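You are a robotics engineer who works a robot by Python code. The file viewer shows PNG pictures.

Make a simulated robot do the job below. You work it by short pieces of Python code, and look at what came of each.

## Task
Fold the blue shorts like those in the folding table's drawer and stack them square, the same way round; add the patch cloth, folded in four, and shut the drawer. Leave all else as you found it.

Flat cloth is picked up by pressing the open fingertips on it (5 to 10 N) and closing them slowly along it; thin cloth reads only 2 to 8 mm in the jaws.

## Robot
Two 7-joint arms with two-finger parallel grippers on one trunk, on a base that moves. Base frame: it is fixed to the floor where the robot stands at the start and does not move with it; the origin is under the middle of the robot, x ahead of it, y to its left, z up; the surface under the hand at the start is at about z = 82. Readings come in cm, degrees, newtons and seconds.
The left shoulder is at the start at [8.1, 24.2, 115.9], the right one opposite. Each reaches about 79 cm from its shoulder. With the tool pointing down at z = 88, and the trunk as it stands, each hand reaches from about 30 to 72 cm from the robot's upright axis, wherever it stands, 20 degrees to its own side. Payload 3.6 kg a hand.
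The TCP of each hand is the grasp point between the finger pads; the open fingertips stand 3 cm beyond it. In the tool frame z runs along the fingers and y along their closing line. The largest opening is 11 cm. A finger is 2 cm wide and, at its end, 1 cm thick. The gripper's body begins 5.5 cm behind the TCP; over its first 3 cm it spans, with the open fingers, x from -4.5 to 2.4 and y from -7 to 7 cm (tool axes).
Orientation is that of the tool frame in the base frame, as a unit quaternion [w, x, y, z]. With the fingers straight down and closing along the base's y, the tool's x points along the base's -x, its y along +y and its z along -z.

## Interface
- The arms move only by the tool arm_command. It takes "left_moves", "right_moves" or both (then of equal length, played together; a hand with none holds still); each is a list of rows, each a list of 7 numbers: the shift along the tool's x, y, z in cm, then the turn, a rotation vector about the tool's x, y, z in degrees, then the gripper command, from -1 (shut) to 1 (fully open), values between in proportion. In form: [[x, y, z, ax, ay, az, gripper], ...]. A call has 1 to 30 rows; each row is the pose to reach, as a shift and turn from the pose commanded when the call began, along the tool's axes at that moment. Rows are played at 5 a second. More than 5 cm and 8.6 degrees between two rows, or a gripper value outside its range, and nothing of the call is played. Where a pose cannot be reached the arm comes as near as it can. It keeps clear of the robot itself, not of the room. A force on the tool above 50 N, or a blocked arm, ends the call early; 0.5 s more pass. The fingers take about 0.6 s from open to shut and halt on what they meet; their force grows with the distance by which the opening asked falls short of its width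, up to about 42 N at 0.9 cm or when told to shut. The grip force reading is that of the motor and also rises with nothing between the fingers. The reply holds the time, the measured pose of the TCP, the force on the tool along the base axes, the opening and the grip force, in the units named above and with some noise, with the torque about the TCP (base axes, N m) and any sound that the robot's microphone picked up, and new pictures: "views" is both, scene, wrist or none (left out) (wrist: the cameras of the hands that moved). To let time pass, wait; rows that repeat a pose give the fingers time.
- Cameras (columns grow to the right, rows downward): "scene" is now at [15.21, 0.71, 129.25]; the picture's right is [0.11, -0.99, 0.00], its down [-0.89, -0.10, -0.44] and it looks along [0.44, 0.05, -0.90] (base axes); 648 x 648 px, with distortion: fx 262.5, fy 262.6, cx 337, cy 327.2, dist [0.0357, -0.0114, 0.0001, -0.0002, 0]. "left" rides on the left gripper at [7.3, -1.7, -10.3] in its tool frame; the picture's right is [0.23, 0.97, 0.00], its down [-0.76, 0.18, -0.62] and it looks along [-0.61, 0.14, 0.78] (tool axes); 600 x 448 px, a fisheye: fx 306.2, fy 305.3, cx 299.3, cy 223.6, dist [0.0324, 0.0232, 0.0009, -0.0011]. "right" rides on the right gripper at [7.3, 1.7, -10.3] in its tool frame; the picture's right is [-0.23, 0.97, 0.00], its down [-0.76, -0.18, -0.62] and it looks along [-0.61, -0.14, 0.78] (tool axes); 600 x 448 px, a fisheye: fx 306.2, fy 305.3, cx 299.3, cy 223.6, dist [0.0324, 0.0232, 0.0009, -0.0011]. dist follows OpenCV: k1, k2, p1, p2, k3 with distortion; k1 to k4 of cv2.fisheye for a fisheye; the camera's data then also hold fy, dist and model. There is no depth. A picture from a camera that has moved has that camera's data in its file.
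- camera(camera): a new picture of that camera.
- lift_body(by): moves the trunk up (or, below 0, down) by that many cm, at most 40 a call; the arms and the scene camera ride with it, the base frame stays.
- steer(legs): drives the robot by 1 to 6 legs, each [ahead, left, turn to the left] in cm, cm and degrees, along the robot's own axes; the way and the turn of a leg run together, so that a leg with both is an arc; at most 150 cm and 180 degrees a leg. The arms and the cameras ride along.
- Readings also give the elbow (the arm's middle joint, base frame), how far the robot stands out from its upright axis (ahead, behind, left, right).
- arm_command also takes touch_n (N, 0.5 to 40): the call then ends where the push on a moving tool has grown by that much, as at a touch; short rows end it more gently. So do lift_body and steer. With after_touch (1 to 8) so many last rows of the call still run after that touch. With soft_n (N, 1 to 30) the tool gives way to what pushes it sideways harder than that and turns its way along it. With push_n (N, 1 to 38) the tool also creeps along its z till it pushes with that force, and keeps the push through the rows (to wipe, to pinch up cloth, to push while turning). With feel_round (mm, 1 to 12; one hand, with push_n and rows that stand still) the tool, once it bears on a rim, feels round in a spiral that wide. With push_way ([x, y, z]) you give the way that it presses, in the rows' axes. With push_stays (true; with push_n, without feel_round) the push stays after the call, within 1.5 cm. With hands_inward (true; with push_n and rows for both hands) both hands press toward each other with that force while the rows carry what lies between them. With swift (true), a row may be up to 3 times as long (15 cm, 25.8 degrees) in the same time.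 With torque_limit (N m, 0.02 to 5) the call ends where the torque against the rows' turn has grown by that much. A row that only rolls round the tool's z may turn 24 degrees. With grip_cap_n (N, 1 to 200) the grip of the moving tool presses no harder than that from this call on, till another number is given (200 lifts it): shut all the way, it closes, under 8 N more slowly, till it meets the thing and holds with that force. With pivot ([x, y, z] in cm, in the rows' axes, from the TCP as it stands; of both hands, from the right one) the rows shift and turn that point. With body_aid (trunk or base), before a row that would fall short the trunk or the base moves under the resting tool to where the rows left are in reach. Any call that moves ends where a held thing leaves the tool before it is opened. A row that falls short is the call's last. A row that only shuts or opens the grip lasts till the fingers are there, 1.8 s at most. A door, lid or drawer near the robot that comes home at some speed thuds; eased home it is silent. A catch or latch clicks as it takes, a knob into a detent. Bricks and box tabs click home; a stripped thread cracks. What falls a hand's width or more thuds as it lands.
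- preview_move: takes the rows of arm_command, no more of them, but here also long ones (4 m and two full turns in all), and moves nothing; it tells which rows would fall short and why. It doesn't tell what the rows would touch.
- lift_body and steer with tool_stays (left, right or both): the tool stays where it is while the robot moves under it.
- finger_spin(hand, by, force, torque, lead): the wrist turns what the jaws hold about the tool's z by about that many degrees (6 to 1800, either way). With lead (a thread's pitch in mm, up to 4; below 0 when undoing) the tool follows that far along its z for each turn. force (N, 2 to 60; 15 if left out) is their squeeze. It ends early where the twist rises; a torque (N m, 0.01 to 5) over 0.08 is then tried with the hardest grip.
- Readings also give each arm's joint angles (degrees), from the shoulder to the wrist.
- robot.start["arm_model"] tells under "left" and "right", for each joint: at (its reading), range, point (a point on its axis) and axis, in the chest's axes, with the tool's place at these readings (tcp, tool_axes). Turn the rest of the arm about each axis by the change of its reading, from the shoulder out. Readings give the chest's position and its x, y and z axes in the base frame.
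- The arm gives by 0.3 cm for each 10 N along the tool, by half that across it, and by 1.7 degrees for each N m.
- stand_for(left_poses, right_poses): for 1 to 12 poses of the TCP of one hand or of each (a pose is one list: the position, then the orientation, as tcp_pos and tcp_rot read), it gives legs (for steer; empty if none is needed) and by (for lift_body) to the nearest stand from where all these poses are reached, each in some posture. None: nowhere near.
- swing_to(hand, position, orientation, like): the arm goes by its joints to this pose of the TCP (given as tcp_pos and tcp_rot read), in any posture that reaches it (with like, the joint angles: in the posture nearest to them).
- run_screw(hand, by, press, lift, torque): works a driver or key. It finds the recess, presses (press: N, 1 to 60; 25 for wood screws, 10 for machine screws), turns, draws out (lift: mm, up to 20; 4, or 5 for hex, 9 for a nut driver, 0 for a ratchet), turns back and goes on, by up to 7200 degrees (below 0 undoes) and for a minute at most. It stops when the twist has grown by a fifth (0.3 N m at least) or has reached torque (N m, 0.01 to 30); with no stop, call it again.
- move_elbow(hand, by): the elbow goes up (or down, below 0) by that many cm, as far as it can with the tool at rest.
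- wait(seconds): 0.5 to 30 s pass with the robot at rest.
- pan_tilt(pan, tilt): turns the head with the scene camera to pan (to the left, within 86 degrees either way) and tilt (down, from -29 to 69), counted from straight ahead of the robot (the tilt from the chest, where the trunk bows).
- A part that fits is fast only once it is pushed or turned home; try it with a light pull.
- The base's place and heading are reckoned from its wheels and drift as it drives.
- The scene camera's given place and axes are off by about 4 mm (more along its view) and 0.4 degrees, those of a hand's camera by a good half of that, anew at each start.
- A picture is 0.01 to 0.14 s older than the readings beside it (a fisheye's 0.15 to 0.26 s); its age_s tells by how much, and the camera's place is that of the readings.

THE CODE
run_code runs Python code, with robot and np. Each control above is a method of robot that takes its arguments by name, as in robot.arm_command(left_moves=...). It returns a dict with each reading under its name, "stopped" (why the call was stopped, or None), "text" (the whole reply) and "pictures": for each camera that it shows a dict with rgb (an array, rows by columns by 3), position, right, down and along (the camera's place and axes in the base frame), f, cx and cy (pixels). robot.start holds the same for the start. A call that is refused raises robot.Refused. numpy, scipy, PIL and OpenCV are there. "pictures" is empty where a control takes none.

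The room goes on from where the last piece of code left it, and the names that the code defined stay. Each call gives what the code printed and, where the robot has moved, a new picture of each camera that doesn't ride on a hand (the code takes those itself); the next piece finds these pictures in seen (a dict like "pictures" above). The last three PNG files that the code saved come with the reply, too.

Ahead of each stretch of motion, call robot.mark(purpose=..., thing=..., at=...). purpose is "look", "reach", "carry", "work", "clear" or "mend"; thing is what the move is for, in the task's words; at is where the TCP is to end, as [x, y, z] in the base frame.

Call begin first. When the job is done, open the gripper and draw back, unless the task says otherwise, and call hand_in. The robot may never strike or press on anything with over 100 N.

Request:
begin()

```text
The code runs in /workdir/runs/start0.
time_s: 0.0
left_tcp_pos: [35.39, 21.23, 107.77]
left_tcp_rot: [0.001, 0.001, 1.0, -0.004]
left_force: [0.0, 0.0, 0.0]
left_torque: [0.0, 0.0, 0.0]
left_finger_gap: 10.99
left_grasp_force: 0.1
left_joint angles: [106.0, 55.2, -72.1, 132.8, -118.8, 130.5, -147.0]
left_elbow: [28.01, 48.2, 118.9]
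right_tcp_pos: [37.99, -16.18, 105.61]
right_tcp_rot: [-0.001, -0.002, 1.0, 0.001]
right_force: [0.0, 0.0, 0.0]
right_torque: [0.0, 0.0, 0.0]
right_finger_gap: 10.99
right_grasp_force: 0.2
right_joint angles: [119.8, 45.2, -94.0, 126.9, -107.7, 109.1, -134.1]
right_elbow: [30.8, -44.3, 123.9]
trunk travel left (down, up): [-27.5, 48.8]
robot x, y, heading: [0.2, -0.15, 0.1]
stands out: [44.0, 27.0, 55.0, 51.0]
chest position: [6.21, 0.01, 116.17]
chest axes: [[0.9852, 0.0, -0.1713], [0.0, 1.0, 0.0], [0.1713, 0.0, 0.9852]]
head pan, tilt: [6.5, 64.0]
at 0 s; pictures: scene
```

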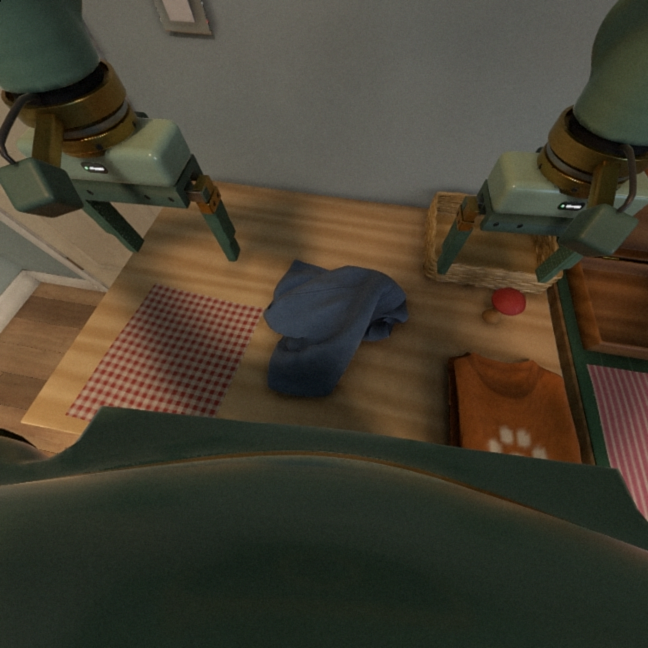

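```python
import numpy as np, cv2, json
from PIL import Image
print(robot.start.keys())
print(robot.start['text'])
print(robot.start['arm_model'])
def save(p,name,scale=1):
    im=Image.fromarray(p['rgb'])
    if scale!=1: im=im.resize((int(im.width*scale),int(im.height*scale)),Image.LANCZOS)
    im.save(name)
for c in ['scene','left','right']:
    r=robot.camera(camera=c)
    p=r['pictures'][c]
    print({k:v for k,v in p.items() if k!='rgb'})
    save(p,c+'.png',1.6)
```

```text
dict_keys(['stopped', 'text', 'time_s', 'left_tcp_pos', 'left_tcp_rot', 'left_force', 'left_torque', 'left_finger_gap', 'left_grasp_force', 'left_joint angles', 'left_elbow', 'right_tcp_pos', 'right_tcp_rot', 'right_force', 'right_torque', 'right_finger_gap', 'right_grasp_force', 'right_joint angles', 'right_elbow', 'trunk travel left (down, up)', 'robot x, y, heading', 'stands out', 'chest position', 'chest axes', 'head pan, tilt', 'pictures', 'arm_model'])
time_s: 0.0
left_tcp_pos: [35.39, 21.23, 107.77]
left_tcp_rot: [0.001, 0.001, 1.0, -0.004]
left_force: [0.0, 0.0, 0.0]
left_torque: [0.0, 0.0, 0.0]
left_finger_gap: 10.99
left_grasp_force: 0.1
left_joint angles: [106.0, 55.2, -72.1, 132.8, -118.8, 130.5, -147.0]
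left_elbow: [28.01, 48.2, 118.9]
right_tcp_pos: [37.99, -16.18, 105.61]
right_tcp_rot: [-0.001, -0.002, 1.0, 0.001]
right_force: [0.0, 0.0, 0.0]
right_torque: [0.0, 0.0, 0.0]
right_finger_gap: 10.99
right_grasp_force: 0.2
right_joint angles: [119.8, 45.2, -94.0, 126.9, -107.7, 109.1, -134.1]
right_elbow: [30.8, -44.3, 123.9]
trunk travel left (down, up): [-27.5, 48.8]
robot x, y, heading: [0.2, -0.15, 0.1]
stands out: [44.0, 27.0, 55.0, 51.0]
chest position: [6.21, 0.01, 116.17]
chest axes: [[0.9852, 0.0, -0.1713], [0.0, 1.0, 0.0], [0.1713, 0.0, 0.9852]]
head pan, tilt: [6.5, 64.0]
{'left': {'at': [105.97, 55.21, -72.11, 132.8, -118.82, 130.51, -146.99], 'range': [[-66.0, 170.0], [-23.0, 147.0], [-147.0, 147.0], [2.0, 144.0], [-164.0, 164.0], [-164.0, 164.0], [-172.0, 172.0]], 'point': [[1.94, 17.37, 0.02], [1.94, 24.17, 0.02], [7.07, 31.85, 1.49], [20.99, 48.21, 6.41], [24.56, 40.07, 10.23], [26.84, 21.34, 15.48], [27.8, 21.3, 10.06]], 'axis': [[0.0, -1.0, 0.0], [-0.2756, 0.0, 0.9613], [-0.5485, -0.8212, -0.1573], [0.5047, -0.1753, -0.8453], [-0.1164, 0.9564, -0.2678], [0.38, 0.7288, 0.5697], [-0.1736, 0.007, 0.9848]], 'slides': [False, False, False, False, False, False, False], 'tcp': [30.14, 21.21, -3.23], 'tool_axes': [[-0.9848, 0.0018, -0.1736], [0.003, 1.0, -0.0066], [0.1736, -0.007, -0.9848]]}, 'right': {'at': [119.79, 45.19, -93.97, 126.88, -107.67, 109.1, -134.09], 'range': [[-66.0, 170.0], [-23.0, 147.0], [-147.0, 147.0], [2.0, 144.0], [-164.0, 164.0], [-164.0, 164.0], [-172.0, 172.0]], 'point': [[1.94, -17.37, 0.02], [1.94, -24.17, 0.02], [7.66, -30.81, 3.3], [22.91, -44.26, 11.8], [26.87, -35.57, 13.34], [29.84, -16.22, 13.8], [30.77, -16.21, 8.38]], 'axis': [[0.0, -1.0, 0.0], [0.4972, 0.0, -0.8676], [0.6115, -0.7094, 0.3504], [-0.4534, 0.0488, 0.89], [0.1517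, 0.9882, 0.0231], [-0.5296, 0.6014, -0.5981], [0.1704, 0.0017, -0.9854]], 'slides': [False, False, False, False, False, False, False], 'tcp': [33.07, -16.19, -4.93], 'tool_axes': [[-0.9854, -0.0031, -0.1704], [-0.0033, 1.0, 0.0012], [0.1704, 0.0017, -0.9854]]}}
{'position': array([ 15.21,   0.71, 129.25]), 'right': array([ 0.1134, -0.9935,  0.    ]), 'down': array([-0.893 , -0.1019, -0.4385]), 'along': array([ 0.4356,  0.0498, -0.8987]), 'f': 262.5, 'cx': 337.0, 'cy': 327.2, 'fy': 262.6, 'dist': array([ 0.0357, -0.0114,  0.0001, -0.0002,  0.    ]), 'model': 'radial', 'age_s': 0.031}
{'position': array([ 27.97,  19.51, 118.07]), 'right': array([-0.2263,  0.974 , -0.0067]), 'down': array([0.7615, 0.1812, 0.6224]), 'along': array([ 0.6075,  0.1358, -0.7827]), 'f': 306.2, 'cx': 299.3, 'cy': 223.6, 'fy': 305.3, 'dist': array([ 0.0324,  0.0232,  0.0009, -0.0011]), 'model': 'fisheye', 'age_s': 0.223}
{'position': array([ 30.77, -14.53, 115.95]), 'right': array([0.2235, 0.9747, 0.0013]), 'down': array([ 0.7639, -0.176 ,  0.6208]), 'along': array([ 0.6053, -0.1377, -0.784 ]), 'f': 306.2, 'cx': 299.3, 'cy': 223.6, 'fy': 305.3, 'dist': array([ 0.0324,  0.0232,  0.0009, -0.0011]), 'model': 'fisheye', 'age_s': 0.24}
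at 0 s; pictures: scene.png, left.png, right.png
```

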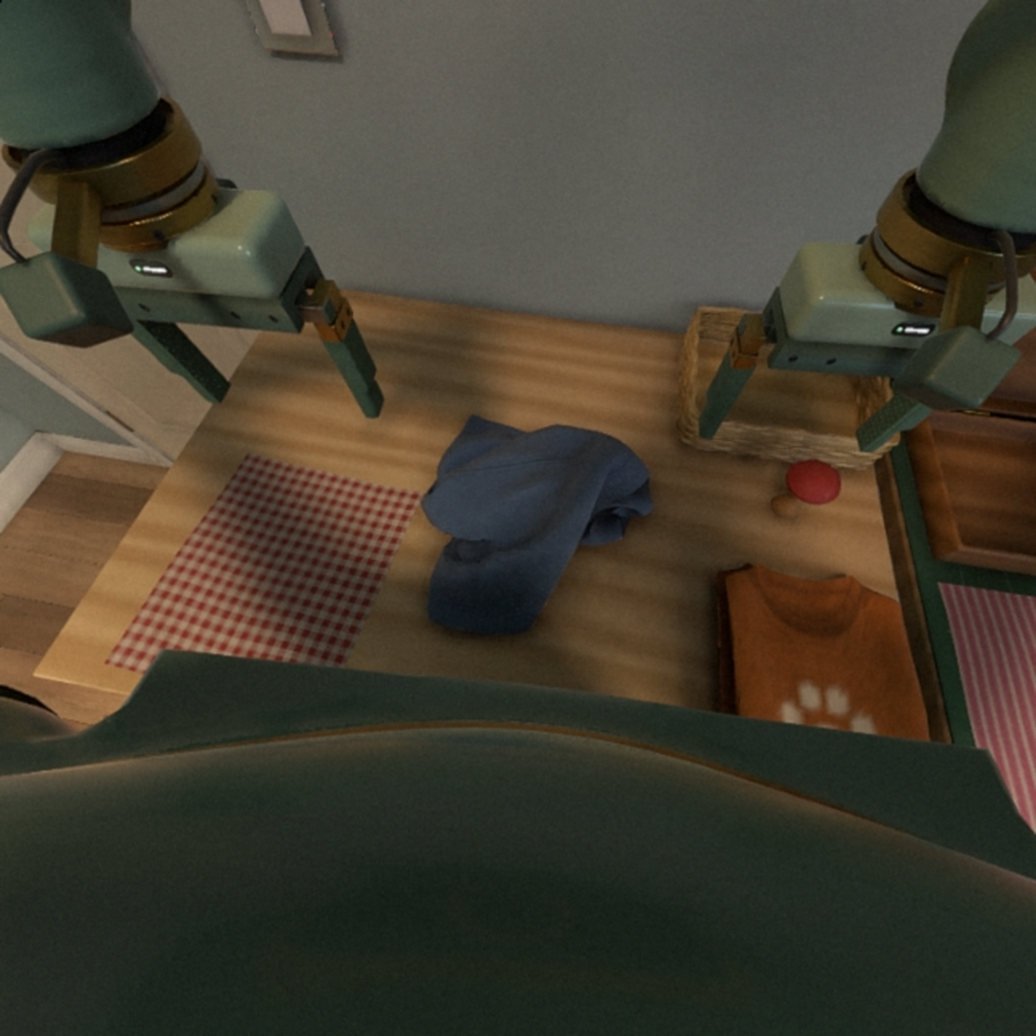

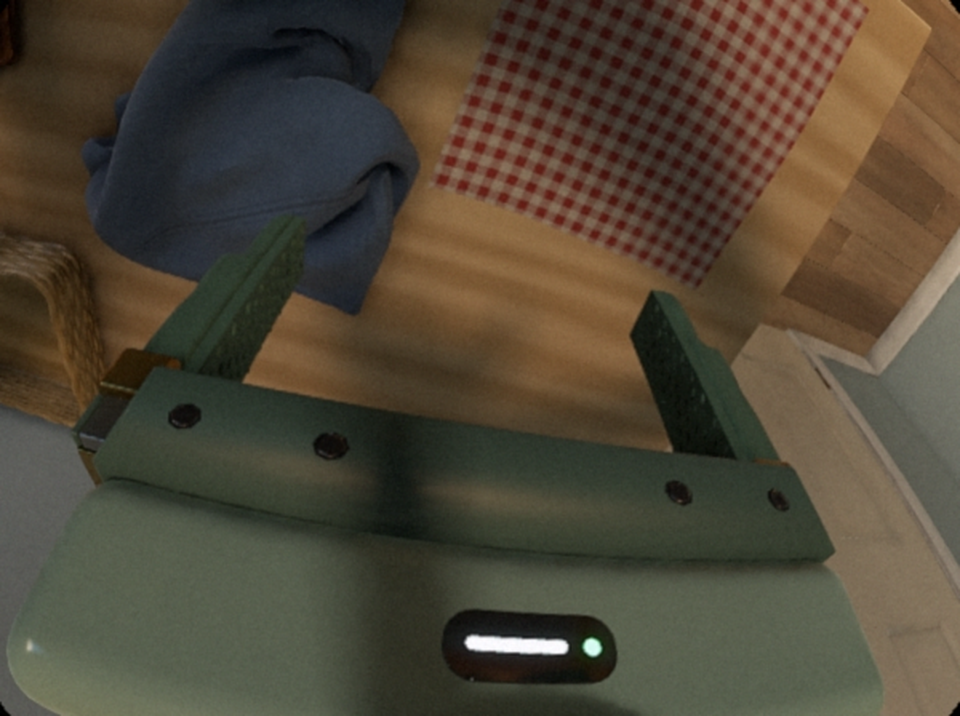

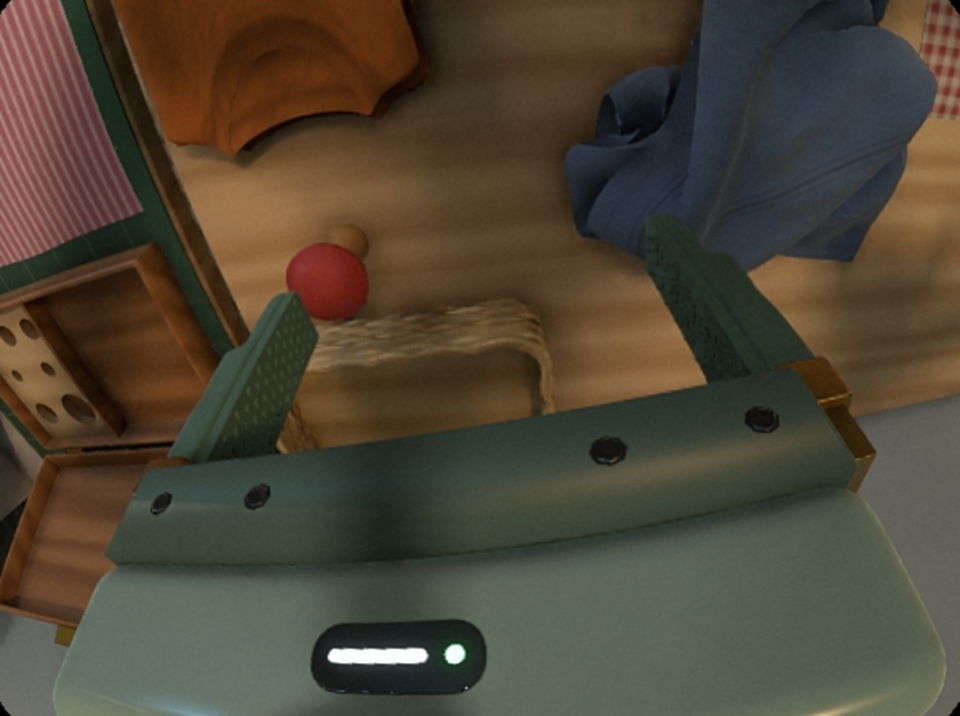

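```python
from scipy.spatial.transform import Rotation as Rot
def ray(p,uv):
    uv=np.array(uv,float).reshape(-1,1,2)
    K=np.array([[p['f'],0,p['cx']],[0,p['fy'],p['cy']],[0,0,1]])
    if p['model']=='fisheye':
        n=cv2.fisheye.undistortPoints(uv,K,np.array(p['dist'],float).reshape(4,1))
    else:
        n=cv2.undistortPointsIter(uv,K,np.array(p['dist'],float),None,None,(cv2.TERM_CRITERIA_COUNT|cv2.TERM_CRITERIA_EPS,50,1e-9))
    n=n.reshape(-1,2)
    d=n[:,:1]*p['right']+n[:,1:2]*p['down']+p['along']
    return d/np.linalg.norm(d,axis=1,keepdims=True)
def onz(p,uv,z):
    d=ray(p,uv); t=(z-p['position'][2])/d[:,2]
    return p['position']+d*t[:,None]
def proj(p,P):
    P=np.array(P,float).reshape(-1,3)-p['position']
    c=np.stack([P@p['right'],P@p['down'],P@p['along']],1)
    if p['model']=='fisheye':
        r=np.hypot(c[:,0],c[:,1]); th=np.arctan2(r,c[:,2]); k=p['dist']
        td=th*(1+k[0]*th**2+k[1]*th**4+k[2]*th**6+k[3]*th**8)
        s=td/np.maximum(r,1e-9); x=c[:,0]*s; y=c[:,1]*s
    else:
        zz=np.where(c[:,2]>1e-3,c[:,2],1e-3)
        x=c[:,0]/zz; y=c[:,1]/zz; k=p['dist']; r2=x*x+y*y
        f=1+k[0]*r2+k[1]*r2**2+k[4]*r2**3
        x,y=x*f+2*k[2]*x*y+k[3]*(r2+2*x*x), y*f+k[2]*(r2+2*y*y)+2*k[3]*x*y
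        bad=(r2>3.5)|(c[:,2]<=1e-3); x[bad]=1e3
    return np.stack([p['f']*x+p['cx'],p['fy']*y+p['cy']],1)
def tri(obs):
    A=np.zeros((3,3));b=np.zeros(3)
    for p,uv in obs:
        d=ray(p,uv)[0];M=np.eye(3)-np.outer(d,d);A+=M;b+=M@p['position']
    X=np.linalg.solve(A,b)
    return X,[float(np.linalg.norm(np.cross(X-p['position'],ray(p,uv)[0]))) for p,uv in obs]
def ortho(p,z,xr,yr,s=10,name=None,grid=5,gain=1.0):
    # top view: up = +x, left = +y
    xs=np.arange(xr[1],xr[0],-1/s); ys=np.arange(yr[1],yr[0],-1/s)
    X,Y=np.meshgrid(xs,ys,indexing='ij')
    uv=proj(p,np.stack([X.ravel(),Y.ravel(),np.full(X.size,z)],1)).astype(np.float32)
    im=cv2.remap(p['rgb'],uv[:,0].reshape(X.shape),uv[:,1].reshape(X.shape),cv2.INTER_CUBIC)
    im=np.clip(im.astype(float)*gain,0,255).astype(np.uint8)
    if grid:
        ov=im.copy()
        for x in range(int(np.ceil(xr[0]/grid))*grid,int(xr[1])+1,grid):
            r=int(round((xr[1]-x)*s)); cv2.line(ov,(0,r),(im.shape[1],r),(255,255,255),1)
        for y in range(int(np.ceil(yr[0]/grid))*grid,int(yr[1])+1,grid):
            c=int(round((yr[1]-y)*s)); cv2.line(ov,(c,0),(c,im.shape[0]),(255,255,255),1)
        im=cv2.addWeighted(ov,0.22,im,0.78,0)
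        for x in range(int(np.ceil(xr[0]/grid))*grid,int(xr[1])+1,grid):
            r=int(round((xr[1]-x)*s)); cv2.putText(im,str(x),(2,r-2),0,0.42,(255,255,0),1)
        for y in range(int(np.ceil(yr[0]/grid))*grid,int(yr[1])+1,grid):
            c=int(round((yr[1]-y)*s)); cv2.putText(im,str(y),(c+2,12),0,0.42,(0,255,255),1)
    if name: Image.fromarray(im).save(name)
    return im
def cam(c): return robot.camera(camera=c)['pictures'][c]
S0=cam('scene');L0=cam('left');R0=cam('right')
ortho(S0,82,(10,75),(-55,60),9,'o.png',gain=1.4)
print(tri([(S0,(246/1.6,455/1.6)),(L0,(698/1.6,288/1.6))]))
print(tri([(S0,(421/1.6,493/1.6)),(L0,(431/1.6,185/1.6))]))
print(tri([(S0,(35/1.6,674/1.6)),(L0,(930/1.6,32/1.6))]))
```

```text
(array([42.96463293, 42.11066466, 83.45116905]), [0.053309847820056405, 0.05330984782006408])
(array([39.96812296, 18.47261056, 83.41530915]), [0.009021184510316, 0.009021184510311564])
(array([14.85526825, 53.25653644, 82.24472747]), [0.04753130815036384, 0.047531308150370086])
at 0 s; pictures: o.png
```

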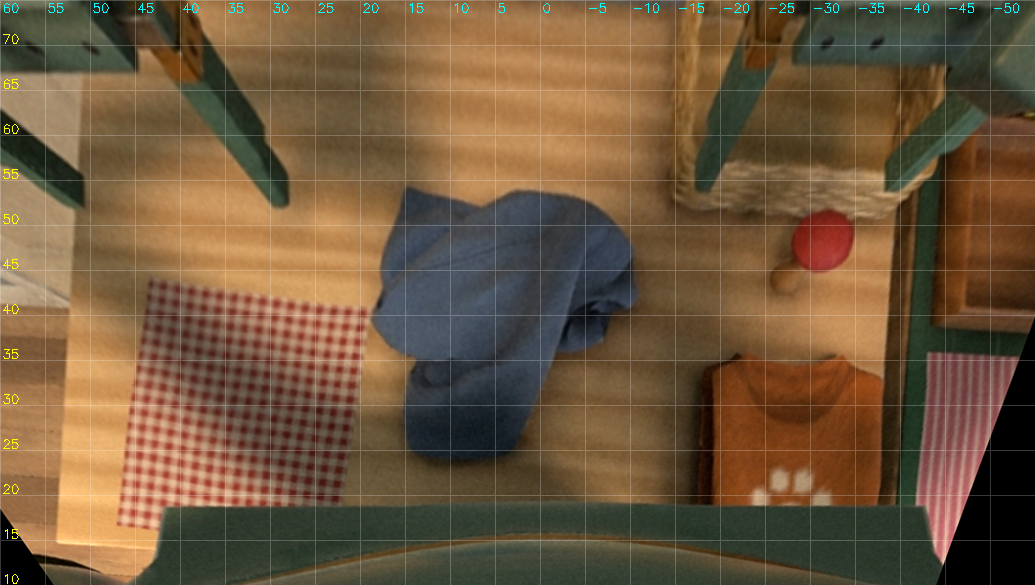

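```python
robot.mark(purpose="look",thing="folding table's drawer and the patch cloth",at=[38,-16.2,105.6])
r=robot.pan_tilt(pan=-65,tilt=50)
S1=r['pictures']['scene']; save(S1,'s1.png',1.6)
print(r['text'])
```

```text
time_s: 1.8
left_tcp_pos: [35.39, 21.22, 107.77]
left_tcp_rot: [0.001, 0.001, 1.0, -0.004]
left_force: [0.2, -0.1, 0.1]
left_torque: [0.01, 0.04, 0.0]
left_finger_gap: 10.99
left_grasp_force: 0.0
left_joint angles: [106.0, 55.2, -72.1, 132.8, -118.8, 130.5, -147.0]
left_elbow: [28.01, 48.2, 118.9]
right_tcp_pos: [37.99, -16.18, 105.61]
right_tcp_rot: [-0.001, -0.002, 1.0, 0.001]
right_force: [0.0, 0.0, -0.1]
right_torque: [0.0, 0.0, 0.0]
right_finger_gap: 10.99
right_grasp_force: 0.1
right_joint angles: [119.8, 45.2, -94.0, 126.9, -107.7, 109.1, -134.1]
right_elbow: [30.8, -44.3, 123.9]
trunk travel left (down, up): [-27.5, 48.8]
robot x, y, heading: [0.2, -0.15, 0.1]
stands out: [44.0, 27.0, 55.0, 51.0]
chest position: [6.21, 0.01, 116.17]
chest axes: [[0.9852, 0.0, -0.1713], [0.0, 1.0, 0.0], [0.1713, 0.0, 0.9852]]
head pan, tilt: [-65.0, 49.9]
at 2 s; pictures: scene, s1.png
```

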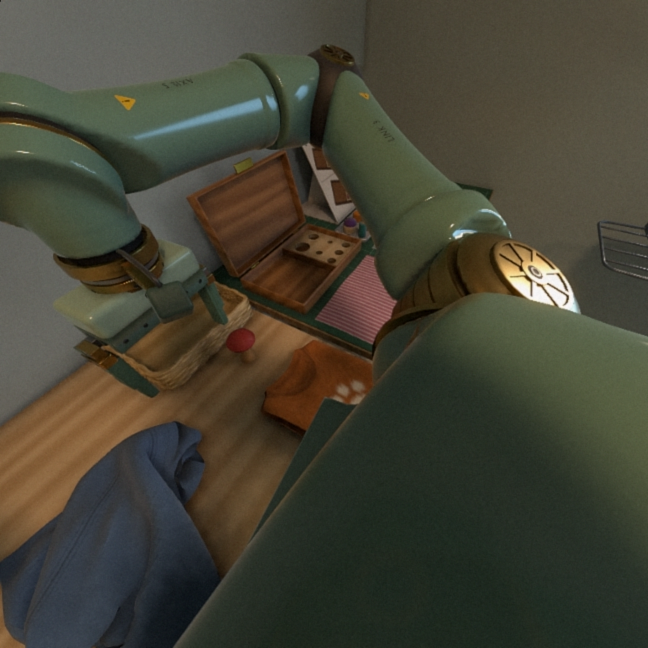

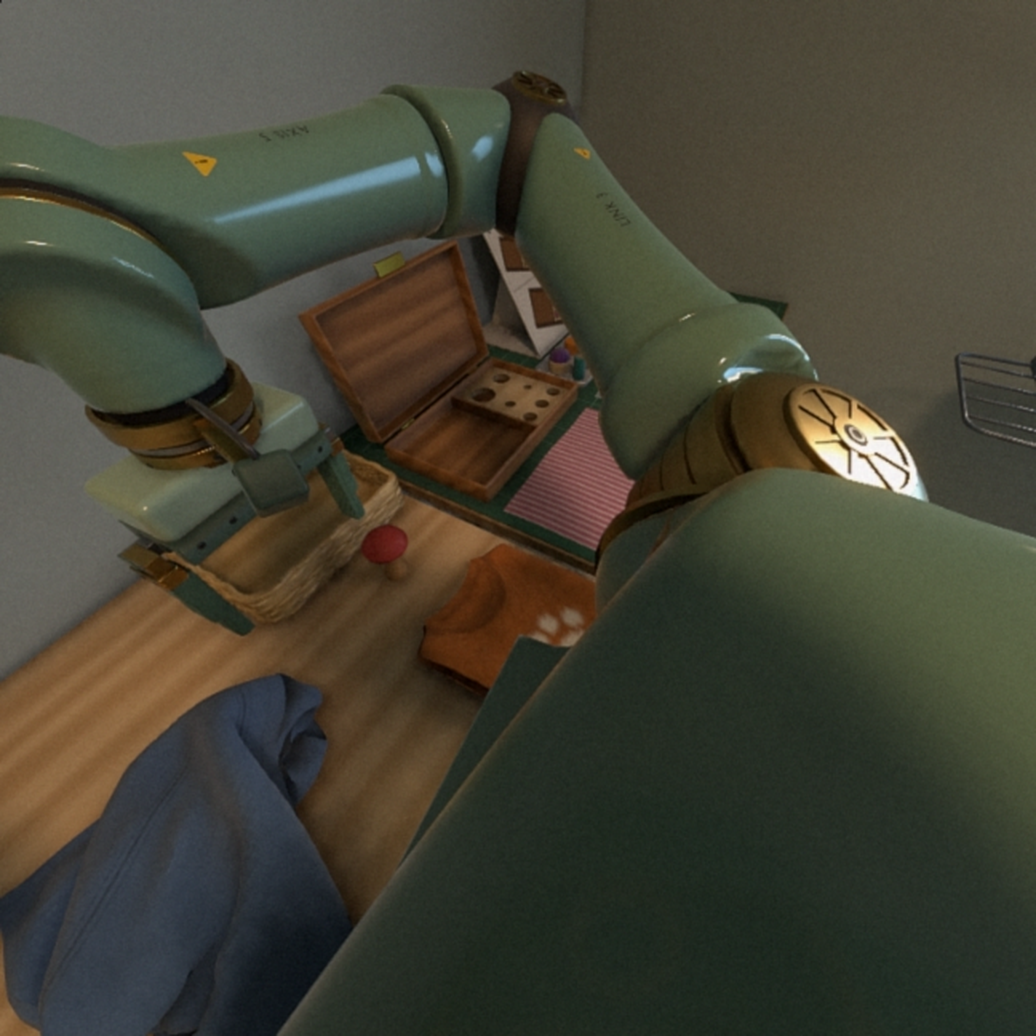

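```python
robot.mark(purpose="look",thing="folding table's drawer",at=[-7,-16.2,105.6])
r=robot.pan_tilt(pan=0,tilt=52)
S2=r['pictures']['scene']
r=robot.steer(legs=[[-45,0,0]])
S3=r['pictures']['scene']; save(S3,'s3.png',1.6)
print(r['text'])
L3=cam('left');R3=cam('right');save(L3,'l.png',1.6);save(R3,'r.png',1.6)
```

```text
time_s: 6.4
left_tcp_pos: [-9.37, 21.13, 107.74]
left_tcp_rot: [0.0, 0.002, 1.0, -0.004]
left_force: [-0.4, -0.1, -0.2]
left_torque: [0.02, -0.05, 0.01]
left_finger_gap: 10.99
left_grasp_force: 0.0
left_joint angles: [106.0, 55.2, -72.1, 132.8, -118.8, 130.5, -147.0]
left_elbow: [-16.8, 48.23, 118.91]
right_tcp_pos: [-6.81, -16.26, 105.58]
right_tcp_rot: [-0.002, -0.001, 1.0, 0.001]
right_force: [0.2, 0.1, -0.4]
right_torque: [-0.02, 0.02, 0.0]
right_finger_gap: 10.99
right_grasp_force: 0.1
right_joint angles: [119.8, 45.2, -94.0, 126.9, -107.6, 109.1, -134.1]
right_elbow: [-14.1, -44.3, 123.92]
trunk travel left (down, up): [-27.5, 48.8]
robot x, y, heading: [-44.7, -0.18, -0.3]
stands out: [44.0, 30.0, 55.0, 51.0]
chest position: [-38.56, -0.03, 116.16]
chest axes: [[0.9851, -0.0017, -0.1721], [0.0018, 1.0, 0.0], [0.1721, -0.0003, 0.9851]]
head pan, tilt: [0.0, 51.9]
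at 6 s; pictures: scene, s3.png, l.png, r.png
```

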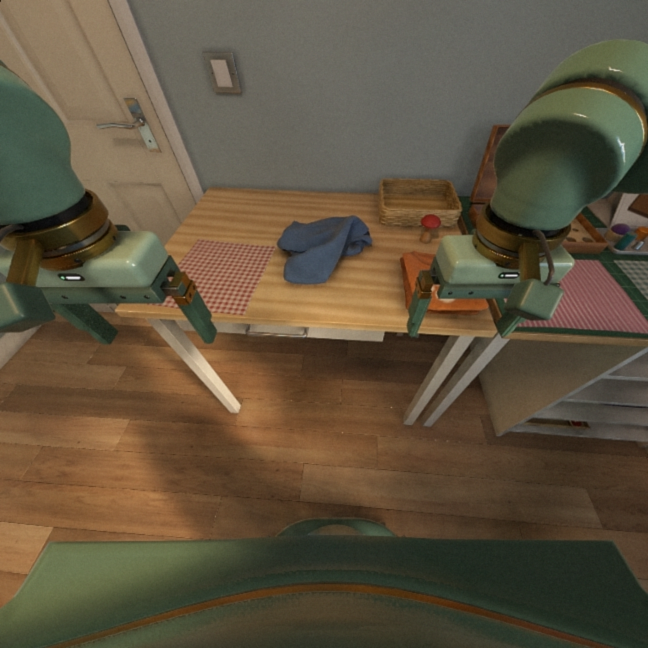

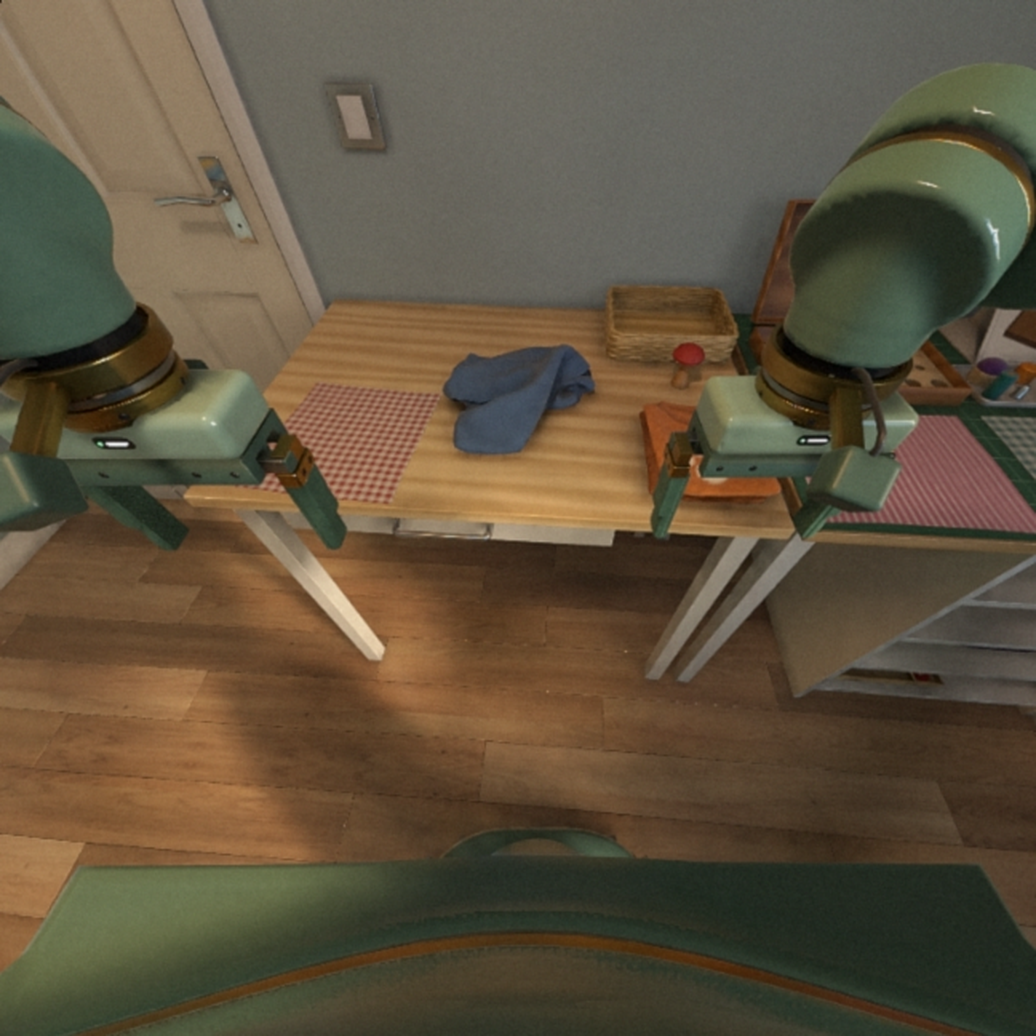

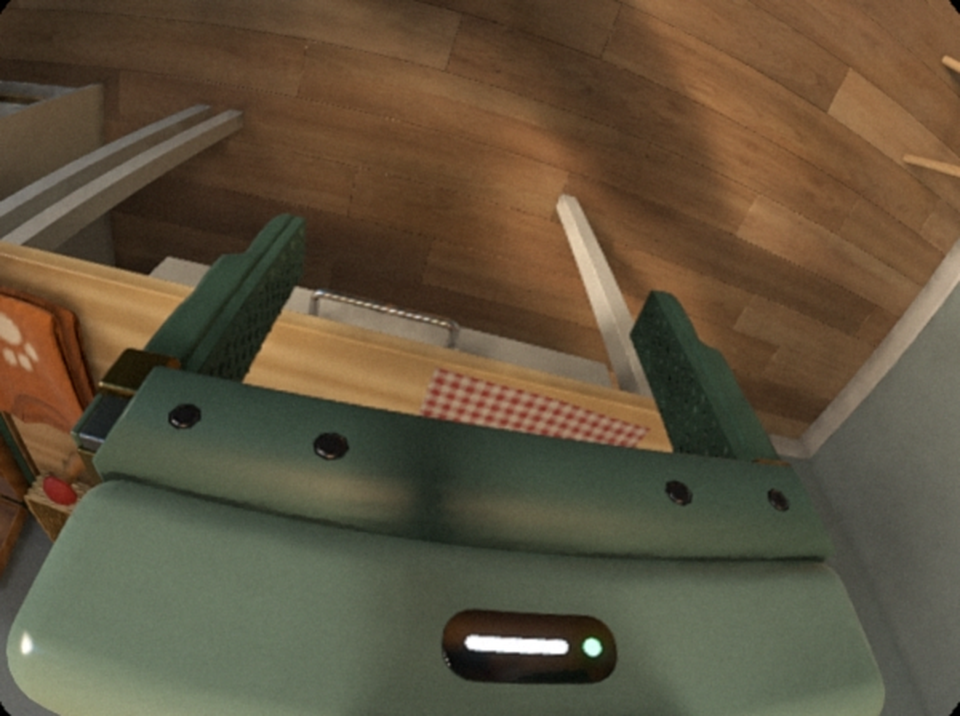

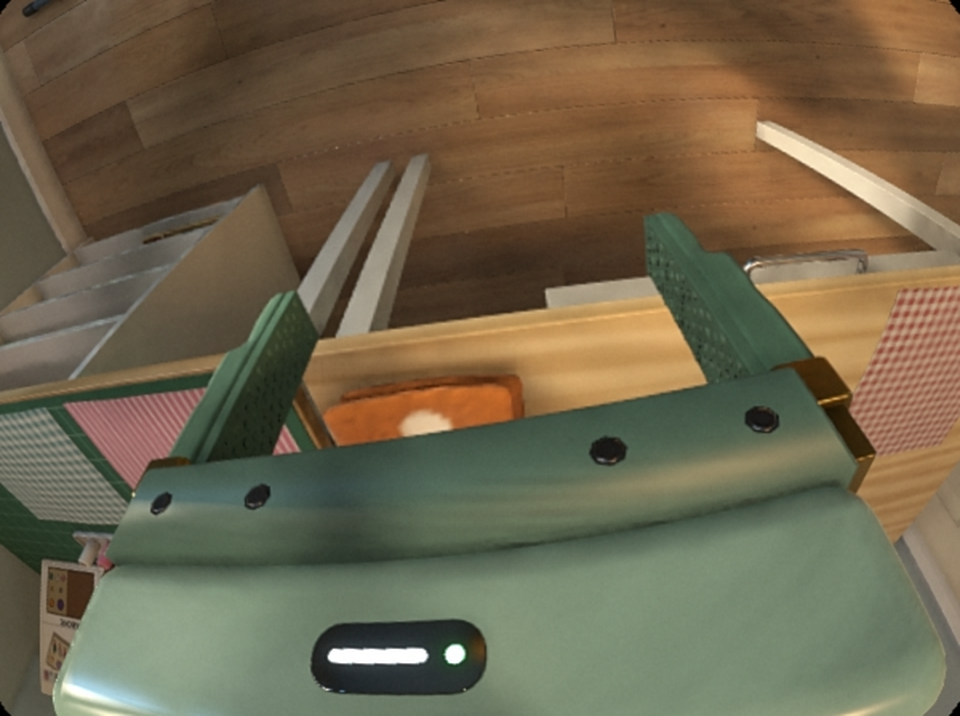

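```python
def crop(p,box,s,name,gain=1.0,ticks=20):
    x0,y0,x1,y1=box
    im=cv2.resize(p['rgb'][y0:y1,x0:x1],None,fx=s,fy=s,interpolation=cv2.INTER_CUBIC)
    im=np.clip(255*(im/255.*gain)**0.85,0,255).astype(np.uint8)
    if ticks:
        for u in range((x0//ticks+1)*ticks,x1,ticks):
            c=int((u-x0+.5)*s); cv2.line(im,(c,0),(c,8),(255,255,0),1); cv2.putText(im,str(u),(c-12,20),0,0.4,(255,255,0),1)
        for v in range((y0//ticks+1)*ticks,y1,ticks):
            c=int((v-y0+.5)*s); cv2.line(im,(0,c),(8,c),(255,255,0),1); cv2.putText(im,str(v),(10,c+4),0,0.4,(255,255,0),1)
    if name: Image.fromarray(im).save(name)
    return im
def avg(c,n=4):
    ps=[cam(c) for i in range(n)]
    p=dict(ps[-1]); p['rgb']=np.mean([q['rgb'] for q in ps],0).round().astype(np.uint8); return p
S3=avg('scene');L3=avg('left');R3=avg('right')
crop(S3,(190,290,410,370),5,'a.png',1.3);crop(L3,(80,140,420,270),3,'b.png',1.3);crop(R3,(320,120,600,220),4,'c.png',1.3)
```

```text
at 6 s; pictures: a.png, b.png, c.png
```

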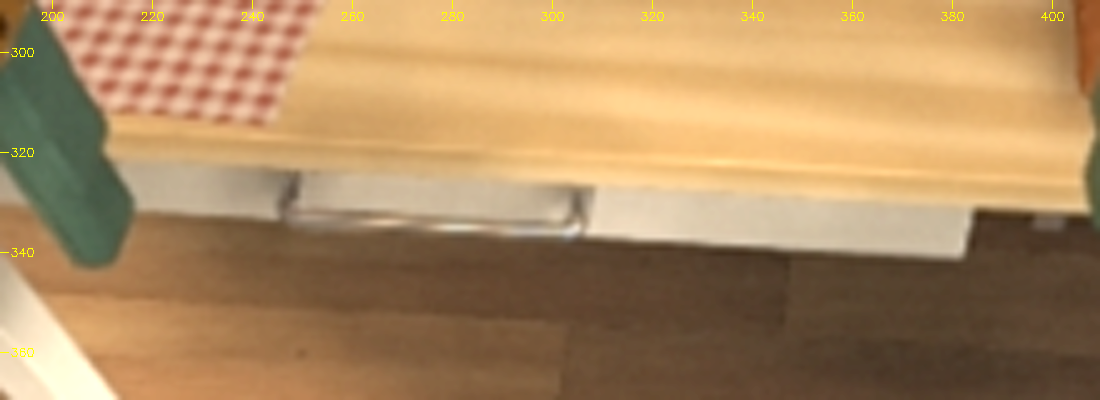

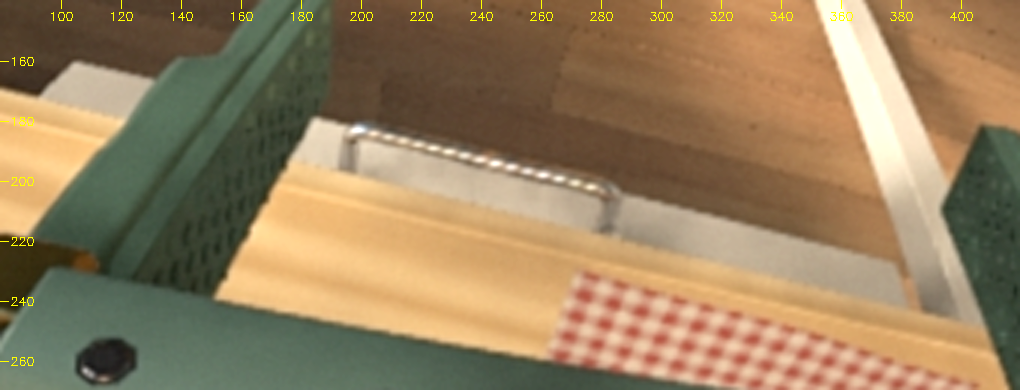

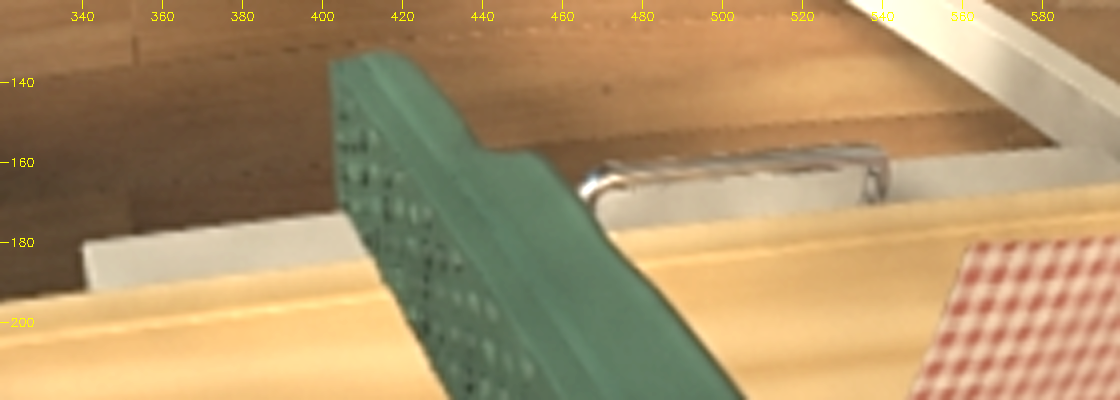

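```python
np.set_printoptions(precision=2,suppress=True,linewidth=160)
print('handle left',tri([(S3,(246.7,333)),(L3,(284.5,203)),(R3,(539.5,157.5))]))
print('handle right',tri([(S3,(305,335.3)),(L3,(196.5,183)),(R3,(468,164))]))
print('drawer right bottom',tri([(S3,(382,341)),(L3,(104,160)),(R3,(340,180))]))
print('cloth corner',tri([(S3,(244.5,315)),(L3,(272.5,229.5)),(R3,(562,180))]))
print('drawer left bottom',onz(L3,(378,227),66))
print(onz(S3,[(186/1.6,497/1.6),(330/1.6,301/1.6),(600/1.6,309/1.6),(780/1.6,528/1.6),(300,321)],82.5))
ortho(S3,82.5,(0,80),(-75,60),8,'o.png',gain=1.2)
```

```text
handle left (array([13.57, 23.62, 74.03]), [0.5595548357624767, 0.19263599761961187, 0.3792228675517108])
handle right (array([12.23,  8.01, 74.75]), [0.5304547663721821, 0.101320257640537, 0.4432978733144275])
drawer right bottom (array([ 14.24, -13.32,  69.32]), [0.5741824695173303, 0.1372218963623104, 0.444084948147304])
cloth corner (array([13.  , 21.96, 82.29]), [0.34293720973988967, 0.07328128551153364, 0.29656390833879664])
drawer left bottom [[20.44 45.7  66.  ]]
[[ 14.63  52.85  82.5 ]
 [ 77.85  50.3   82.5 ]
 [ 74.33 -14.8   82.5 ]
 [  8.55 -34.55  82.5 ]
 [ 11.33   8.64  82.5 ]]
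at 6 s; pictures: o.png
```

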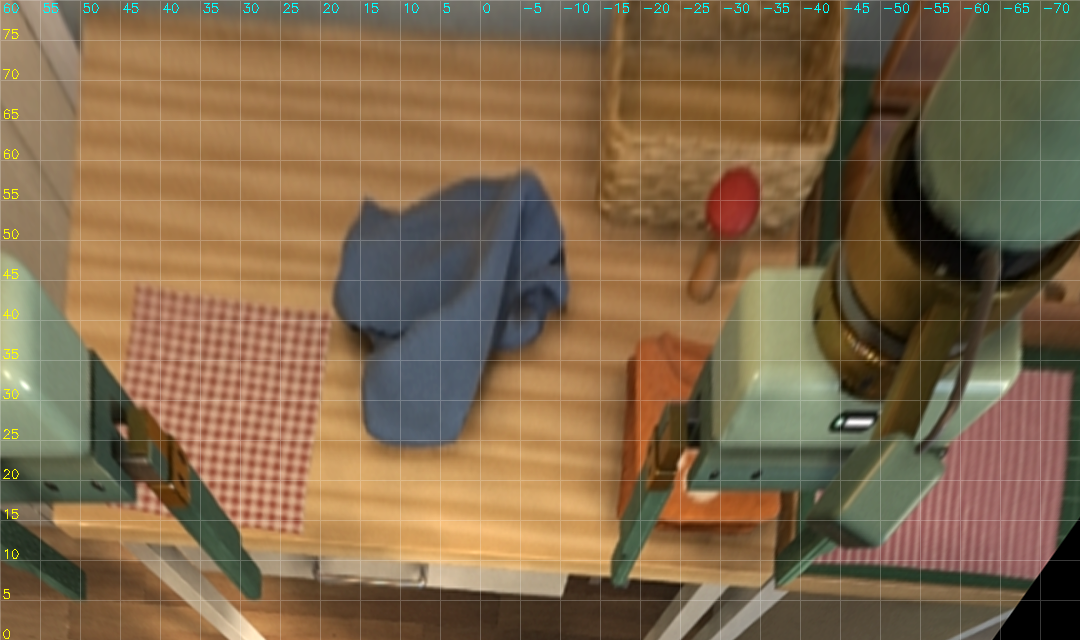

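```python
from scipy.spatial.transform import Slerp
from scipy.interpolate import PchipInterpolator, CubicSpline
ST={'r':r}
def q2R(q): return Rot.from_quat([q[1],q[2],q[3],q[0]])
def R2q(R):
    q=R.as_quat(); return [float(q[3]),float(q[0]),float(q[1]),float(q[2])]
def rd():
    r=robot.camera(camera='scene'); 
    if 'left_tcp_pos' in r: ST['r']=r
    return ST['r']
def pose(h,r=None):
    r=r or ST['r']; return np.array(r[h+'_tcp_pos'],float),q2R(r[h+'_tcp_rot'])
def Rzy(z,y):
    z=np.array(z,float);z/=np.linalg.norm(z);y=np.array(y,float);y-=z*(y@z);y/=np.linalg.norm(y)
    return Rot.from_matrix(np.stack([np.cross(y,z),y,z],1))
RD=Rzy([0,0,-1],[0,1,0])
def down(yaw=0,lean=0,leandir=0):
    # yaw: turn about base z from the start orientation; lean: fingers tip toward the direction leandir (deg from +x)
    R=Rot.from_euler('z',yaw,degrees=True)*RD
    a=np.radians(leandir); ax=np.cross([0,0,-1],[np.cos(a),np.sin(a),0])
    return Rot.from_rotvec(ax*np.radians(lean))*R
def torow(p0,R0,p,R,g):
    return [*map(float,R0.inv().apply(np.array(p)-p0)),*map(float,(R0.inv()*R).as_rotvec(degrees=True)),float(g)]
def gcmd(gap): return float(np.clip(gap/11*2-1,-1,1))
def short(r,hs=('left','right')):
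    ST['r']=r
    print('t',r['time_s'],'stopped:',r['stopped'],'base',r['robot x, y, heading'],'chest',r['chest position'])
    for h in hs: print(' ',h,r[h+'_tcp_pos'],r[h+'_tcp_rot'],'F',r[h+'_force'],'gap',r[h+'_finger_gap'],'gf',r[h+'_grasp_force'],'J',r[h+'_joint angles'],'elb',r[h+'_elbow'])
    known=('time_s','left_','right_','trunk travel','robot x','stands out','chest ','head pan')
    for l in r['text'].split('\n'):
        if not l.startswith(known): print('  >>',l)
print(robot.camera(camera='scene').keys())
TH=np.radians(-4); N=np.array([np.cos(TH),np.sin(TH),0]); T=np.array([-np.sin(TH),np.cos(TH),0]); Z=np.array([0,0,1.])
H=np.array([12.9,15.8,74.4])
for h in ['left','right']:
  p0,R0_=pose(h)
  for sgn in (1,-1):
    for pit in (0,15):
        zz=N*np.cos(np.radians(pit))-Z*np.sin(np.radians(pit))
        R=Rzy(zz,Z*sgn)
        rows=[torow(p0,R0_,H-10*zz,R,0),torow(p0,R0_,H-1*zz,R,0),torow(p0,R0_,H-15*N,R,0),torow(p0,R0_,H-30*N,R,0)]
        print(h,sgn,pit,robot.preview_move(**{h+'_moves':rows})['text'])
```

```text
dict_keys(['stopped', 'text', 'taken', 'pictures'])
left 1 0 left hand would fall short: row 1, 2, 3, 4 (row 1: joint 3, 5 at its end (1 is at the shoulder); short by 18.3 cm and 62.0 degrees; another posture of the arm reaches the last pose; with body_aid the robot looks for a place from which the rows are in reach)
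left 1 15 left hand would fall short: row 1, 2, 3, 4 (row 1: joint 3, 5 at its end (1 is at the shoulder); short by 15.2 cm and 52.0 degrees; another posture of the arm reaches the last pose; with body_aid the robot looks for a place from which the rows are in reach)
left -1 0 left hand would fall short: row 1, 2, 3, 4 (row 1: joint 4 at its end (1 is at the shoulder); short by 26.4 cm and 87.0 degrees; another posture of the arm reaches the last pose; with body_aid the robot looks for a place from which the rows are in reach)
left -1 15 left hand would fall short: row 1, 2, 3, 4 (row 1: joint 4, 5 at its end (1 is at the shoulder); short by 16.9 cm and 55.0 degrees; another posture of the arm reaches the last pose; with body_aid the robot looks for a place from which the rows are in reach)
right 1 0 right hand would fall short: row 1, 2, 3, 4 (row 1: joint 5 at its end (1 is at the shoulder); short by 27.5 cm and 72.0 degrees; no clear posture reaches the last pose from here; it does with the base 0.0 cm ahead and 30.0 to the left; with body_aid the robot looks for a place from which the rows are in reach)
right 1 15 right hand would fall short: row 1, 2, 3, 4 (row 1: joint 5 at its end (1 is at the shoulder); short by 19.2 cm and 49.0 degrees; no clear posture reaches the last pose from here; it does with the base -20.0 cm ahead and 0.0 to the left and the trunk moved by -15.0; with body_aid the robot looks for a place from which the rows are in reach)
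right -1 0 right hand would fall short: row 1, 2, 3, 4 (row 1: joint 2, 5 at its end (1 is at the shoulder); short by 17.7 cm and 45.0 degrees; no clear posture reaches the last pose from here; it does with the base -14.1 cm ahead and 14.1 to the left; with body_aid the robot looks for a place from which the rows are in reach)
right -1 15 right hand would fall short: row 1, 2, 3, 4 (row 1: joint 2, 5 at its end (1 is at the shoulder); short by 13.1 cm and 32.0 degrees; no clear posture reaches the last pose from here; it does with the base 0.0 cm ahead and 10.0 to the left; with body_aid the robot looks for a place from which the rows are in reach)
at 6 s; pictures: scene
```

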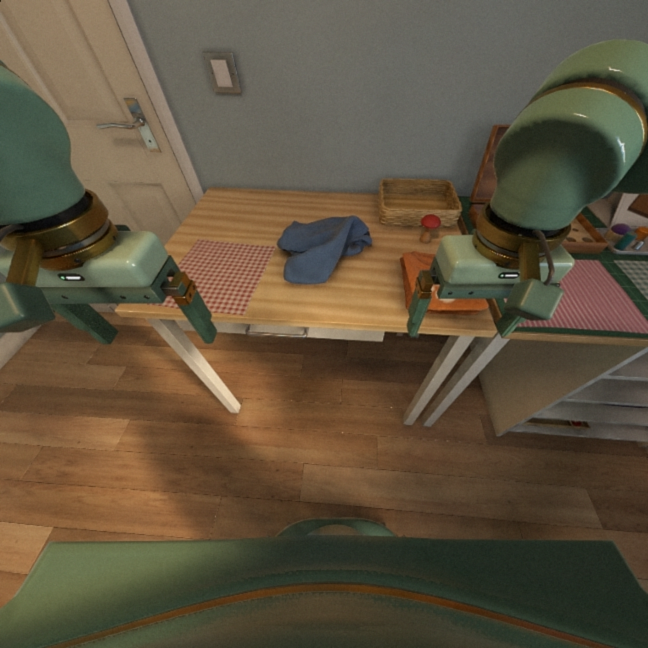

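```python
from scipy.optimize import least_squares
AM=robot.start['arm_model']
def chest(r=None):
    r=r or ST['r']; return np.array(r['chest position'],float),np.array(r['chest axes'],float).T
def _rod(a,t):
    K=np.array([[0,-a[2],a[1]],[a[2],0,-a[0]],[-a[1],a[0],0]]); return np.eye(3)+np.sin(t)*K+(1-np.cos(t))*K@K
def fk(h,q,ch=None,full=False):
    m=AM[h]; c,C=ch if ch is not None else chest()
    R=np.eye(3);t=np.zeros(3);pts=[];axs=[]
    for i in range(7):
        a=np.array(m['axis'][i]);a=a/np.linalg.norm(a);p=np.array(m['point'][i])
        pts.append(c+C@(R@p+t)); axs.append(C@R@a)
        Ri=_rod(a,np.radians(q[i]-m['at'][i])); t=t+R@(p-Ri@p); R=R@Ri
    P=c+C@(R@np.array(m['tcp'])+t); M=C@R@np.array(m['tool_axes']).T
    return (P,M,np.array(pts),np.array(axs)) if full else (P,M)
def ik(h,P,R,q0,ch=None,w=0.002,marg=3):
    lo=np.array(AM[h]['range'])[:,0]+marg;hi=np.array(AM[h]['range'])[:,1]-marg
    q0=np.clip(q0,lo+.01,hi-.01); Rm=R.as_matrix()
    def f(q):
        p,M=fk(h,q,ch); return np.r_[p-P,Rot.from_matrix(M@Rm.T).as_rotvec()*20,w*(q-q0)]
    def J(q):
        p,M,pts,axs=fk(h,q,ch,True); k=np.pi/180
        return np.vstack([np.cross(axs,p-pts).T*k,axs.T*20*k,w*np.eye(7)])
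    s=least_squares(f,q0,J,bounds=(lo,hi),max_nfev=60)
    return s.x,float(np.linalg.norm(s.fun[:6]))
r=ST['r']
for h in ['left','right']:
    P,M,pts,axs=fk(h,r[h+'_joint angles'],full=True);print(P,r[h+'_tcp_pos']);print(M);print(pts)
rng=np.random.default_rng(0)
for sgn in (1,-1):
    R=Rzy(N,Z*sgn); sols=[]
    for k in range(25):
        rg=np.array(AM['left']['range']);q,e=ik('left',H-N,R,rng.uniform(rg[:,0],rg[:,1]))
        if e<0.1: sols.append(q)
    sols.sort(key=lambda q:np.abs(q-r['left_joint angles']).sum())
    print(sgn)
    for q in sols[:10]: print(q.round(0),fk('left',q,full=True)[2][3].round(0))
```

```text
[ -9.39  21.12 107.81] [-9.37, 21.13, 107.74]
[[-1.    0.    0.  ]
 [ 0.    1.   -0.01]
 [-0.   -0.01 -1.  ]]
[[-36.61  17.34 115.85]
 [-36.6   24.14 115.85]
 [-31.28  31.81 116.41]
 [-16.69  48.14 118.87]
 [-12.53  39.99 122.03]
 [ -9.43  21.26 126.81]
 [ -9.41  21.21 121.3 ]]
[ -6.89 -16.28 105.6 ] [-6.81, -16.26, 105.58]
[[-1. -0. -0.]
 [-0.  1.  0.]
 [ 0.  0. -1.]]
[[-36.68 -17.4  115.85]
 [-36.69 -24.2  115.85]
 [-30.5  -30.86 118.09]
 [-14.04 -44.34 123.84]
 [ -9.86 -35.65 124.67]
 [ -6.82 -16.31 124.61]
 [ -6.85 -16.3  119.11]]
1
[  64.   23. -124.   74.  107.   95. -158.] [-13.  34.  97.]
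[  14.   10.  -28.   74.   57.   30. -149.] [-32.  28.  85.]
[  12.    5.  -20.   74.   45.   25. -140.] [-33.  26.  85.]
[  10.   -2.  -10.   74.   18.   19. -119.] [-34.  22.  85.]
[  10.   -4.   -7.   74.    8.   18. -111.] [-34.  21.  85.]
[ 11. -20.  15.  74. -62.  26. -64.] [-33.  14.  86.]
[ 11. -20.  15.  74. -62.  26. -64.] [-33.  14.  86.]
[ 36.  27. -74.  74. -57. -65.  53.] [-23.  36.  90.]
[  10.   -4.   -8.   74. -161.  -18.   77.] [-34.  22.  85.]
[  69.   19. -133.   74.   -7. -100.   86.] [-12.  32.  99.]
-1
[  29.   24.  -61.   74.  -68.  -56. -132.] [-26.  35.  88.]
[  44.   28.  -88.   74.  -46.  -74. -121.] [-20.  36.  92.]
[  10.   -4.   -8.   74. -161.  -18. -103.] [-34.  22.  85.]
[  10.   -4.   -8.   74. -161.  -18. -103.] [-34.  22.  85.]
[  10.   -4.   -8.   74. -161.  -18. -103.] [-34.  22.  85.]
[  10.   -4.   -8.   74. -161.  -18. -103.] [-34.  22.  85.]
[ 36.  27. -73.  74.  88.  64.  18.] [-23.  36.  90.]
[ 50.  27. -99.  74.  97.  80.  19.] [-18.  36.  94.]
[  54.   27. -104.   74.   99.   84.   19.] [-17.  36.  94.]
[ 27.  23. -58.  74.  81.  53.  19.] [-26.  34.  88.]
at 6 s; pictures: none, as the robot has not moved
```

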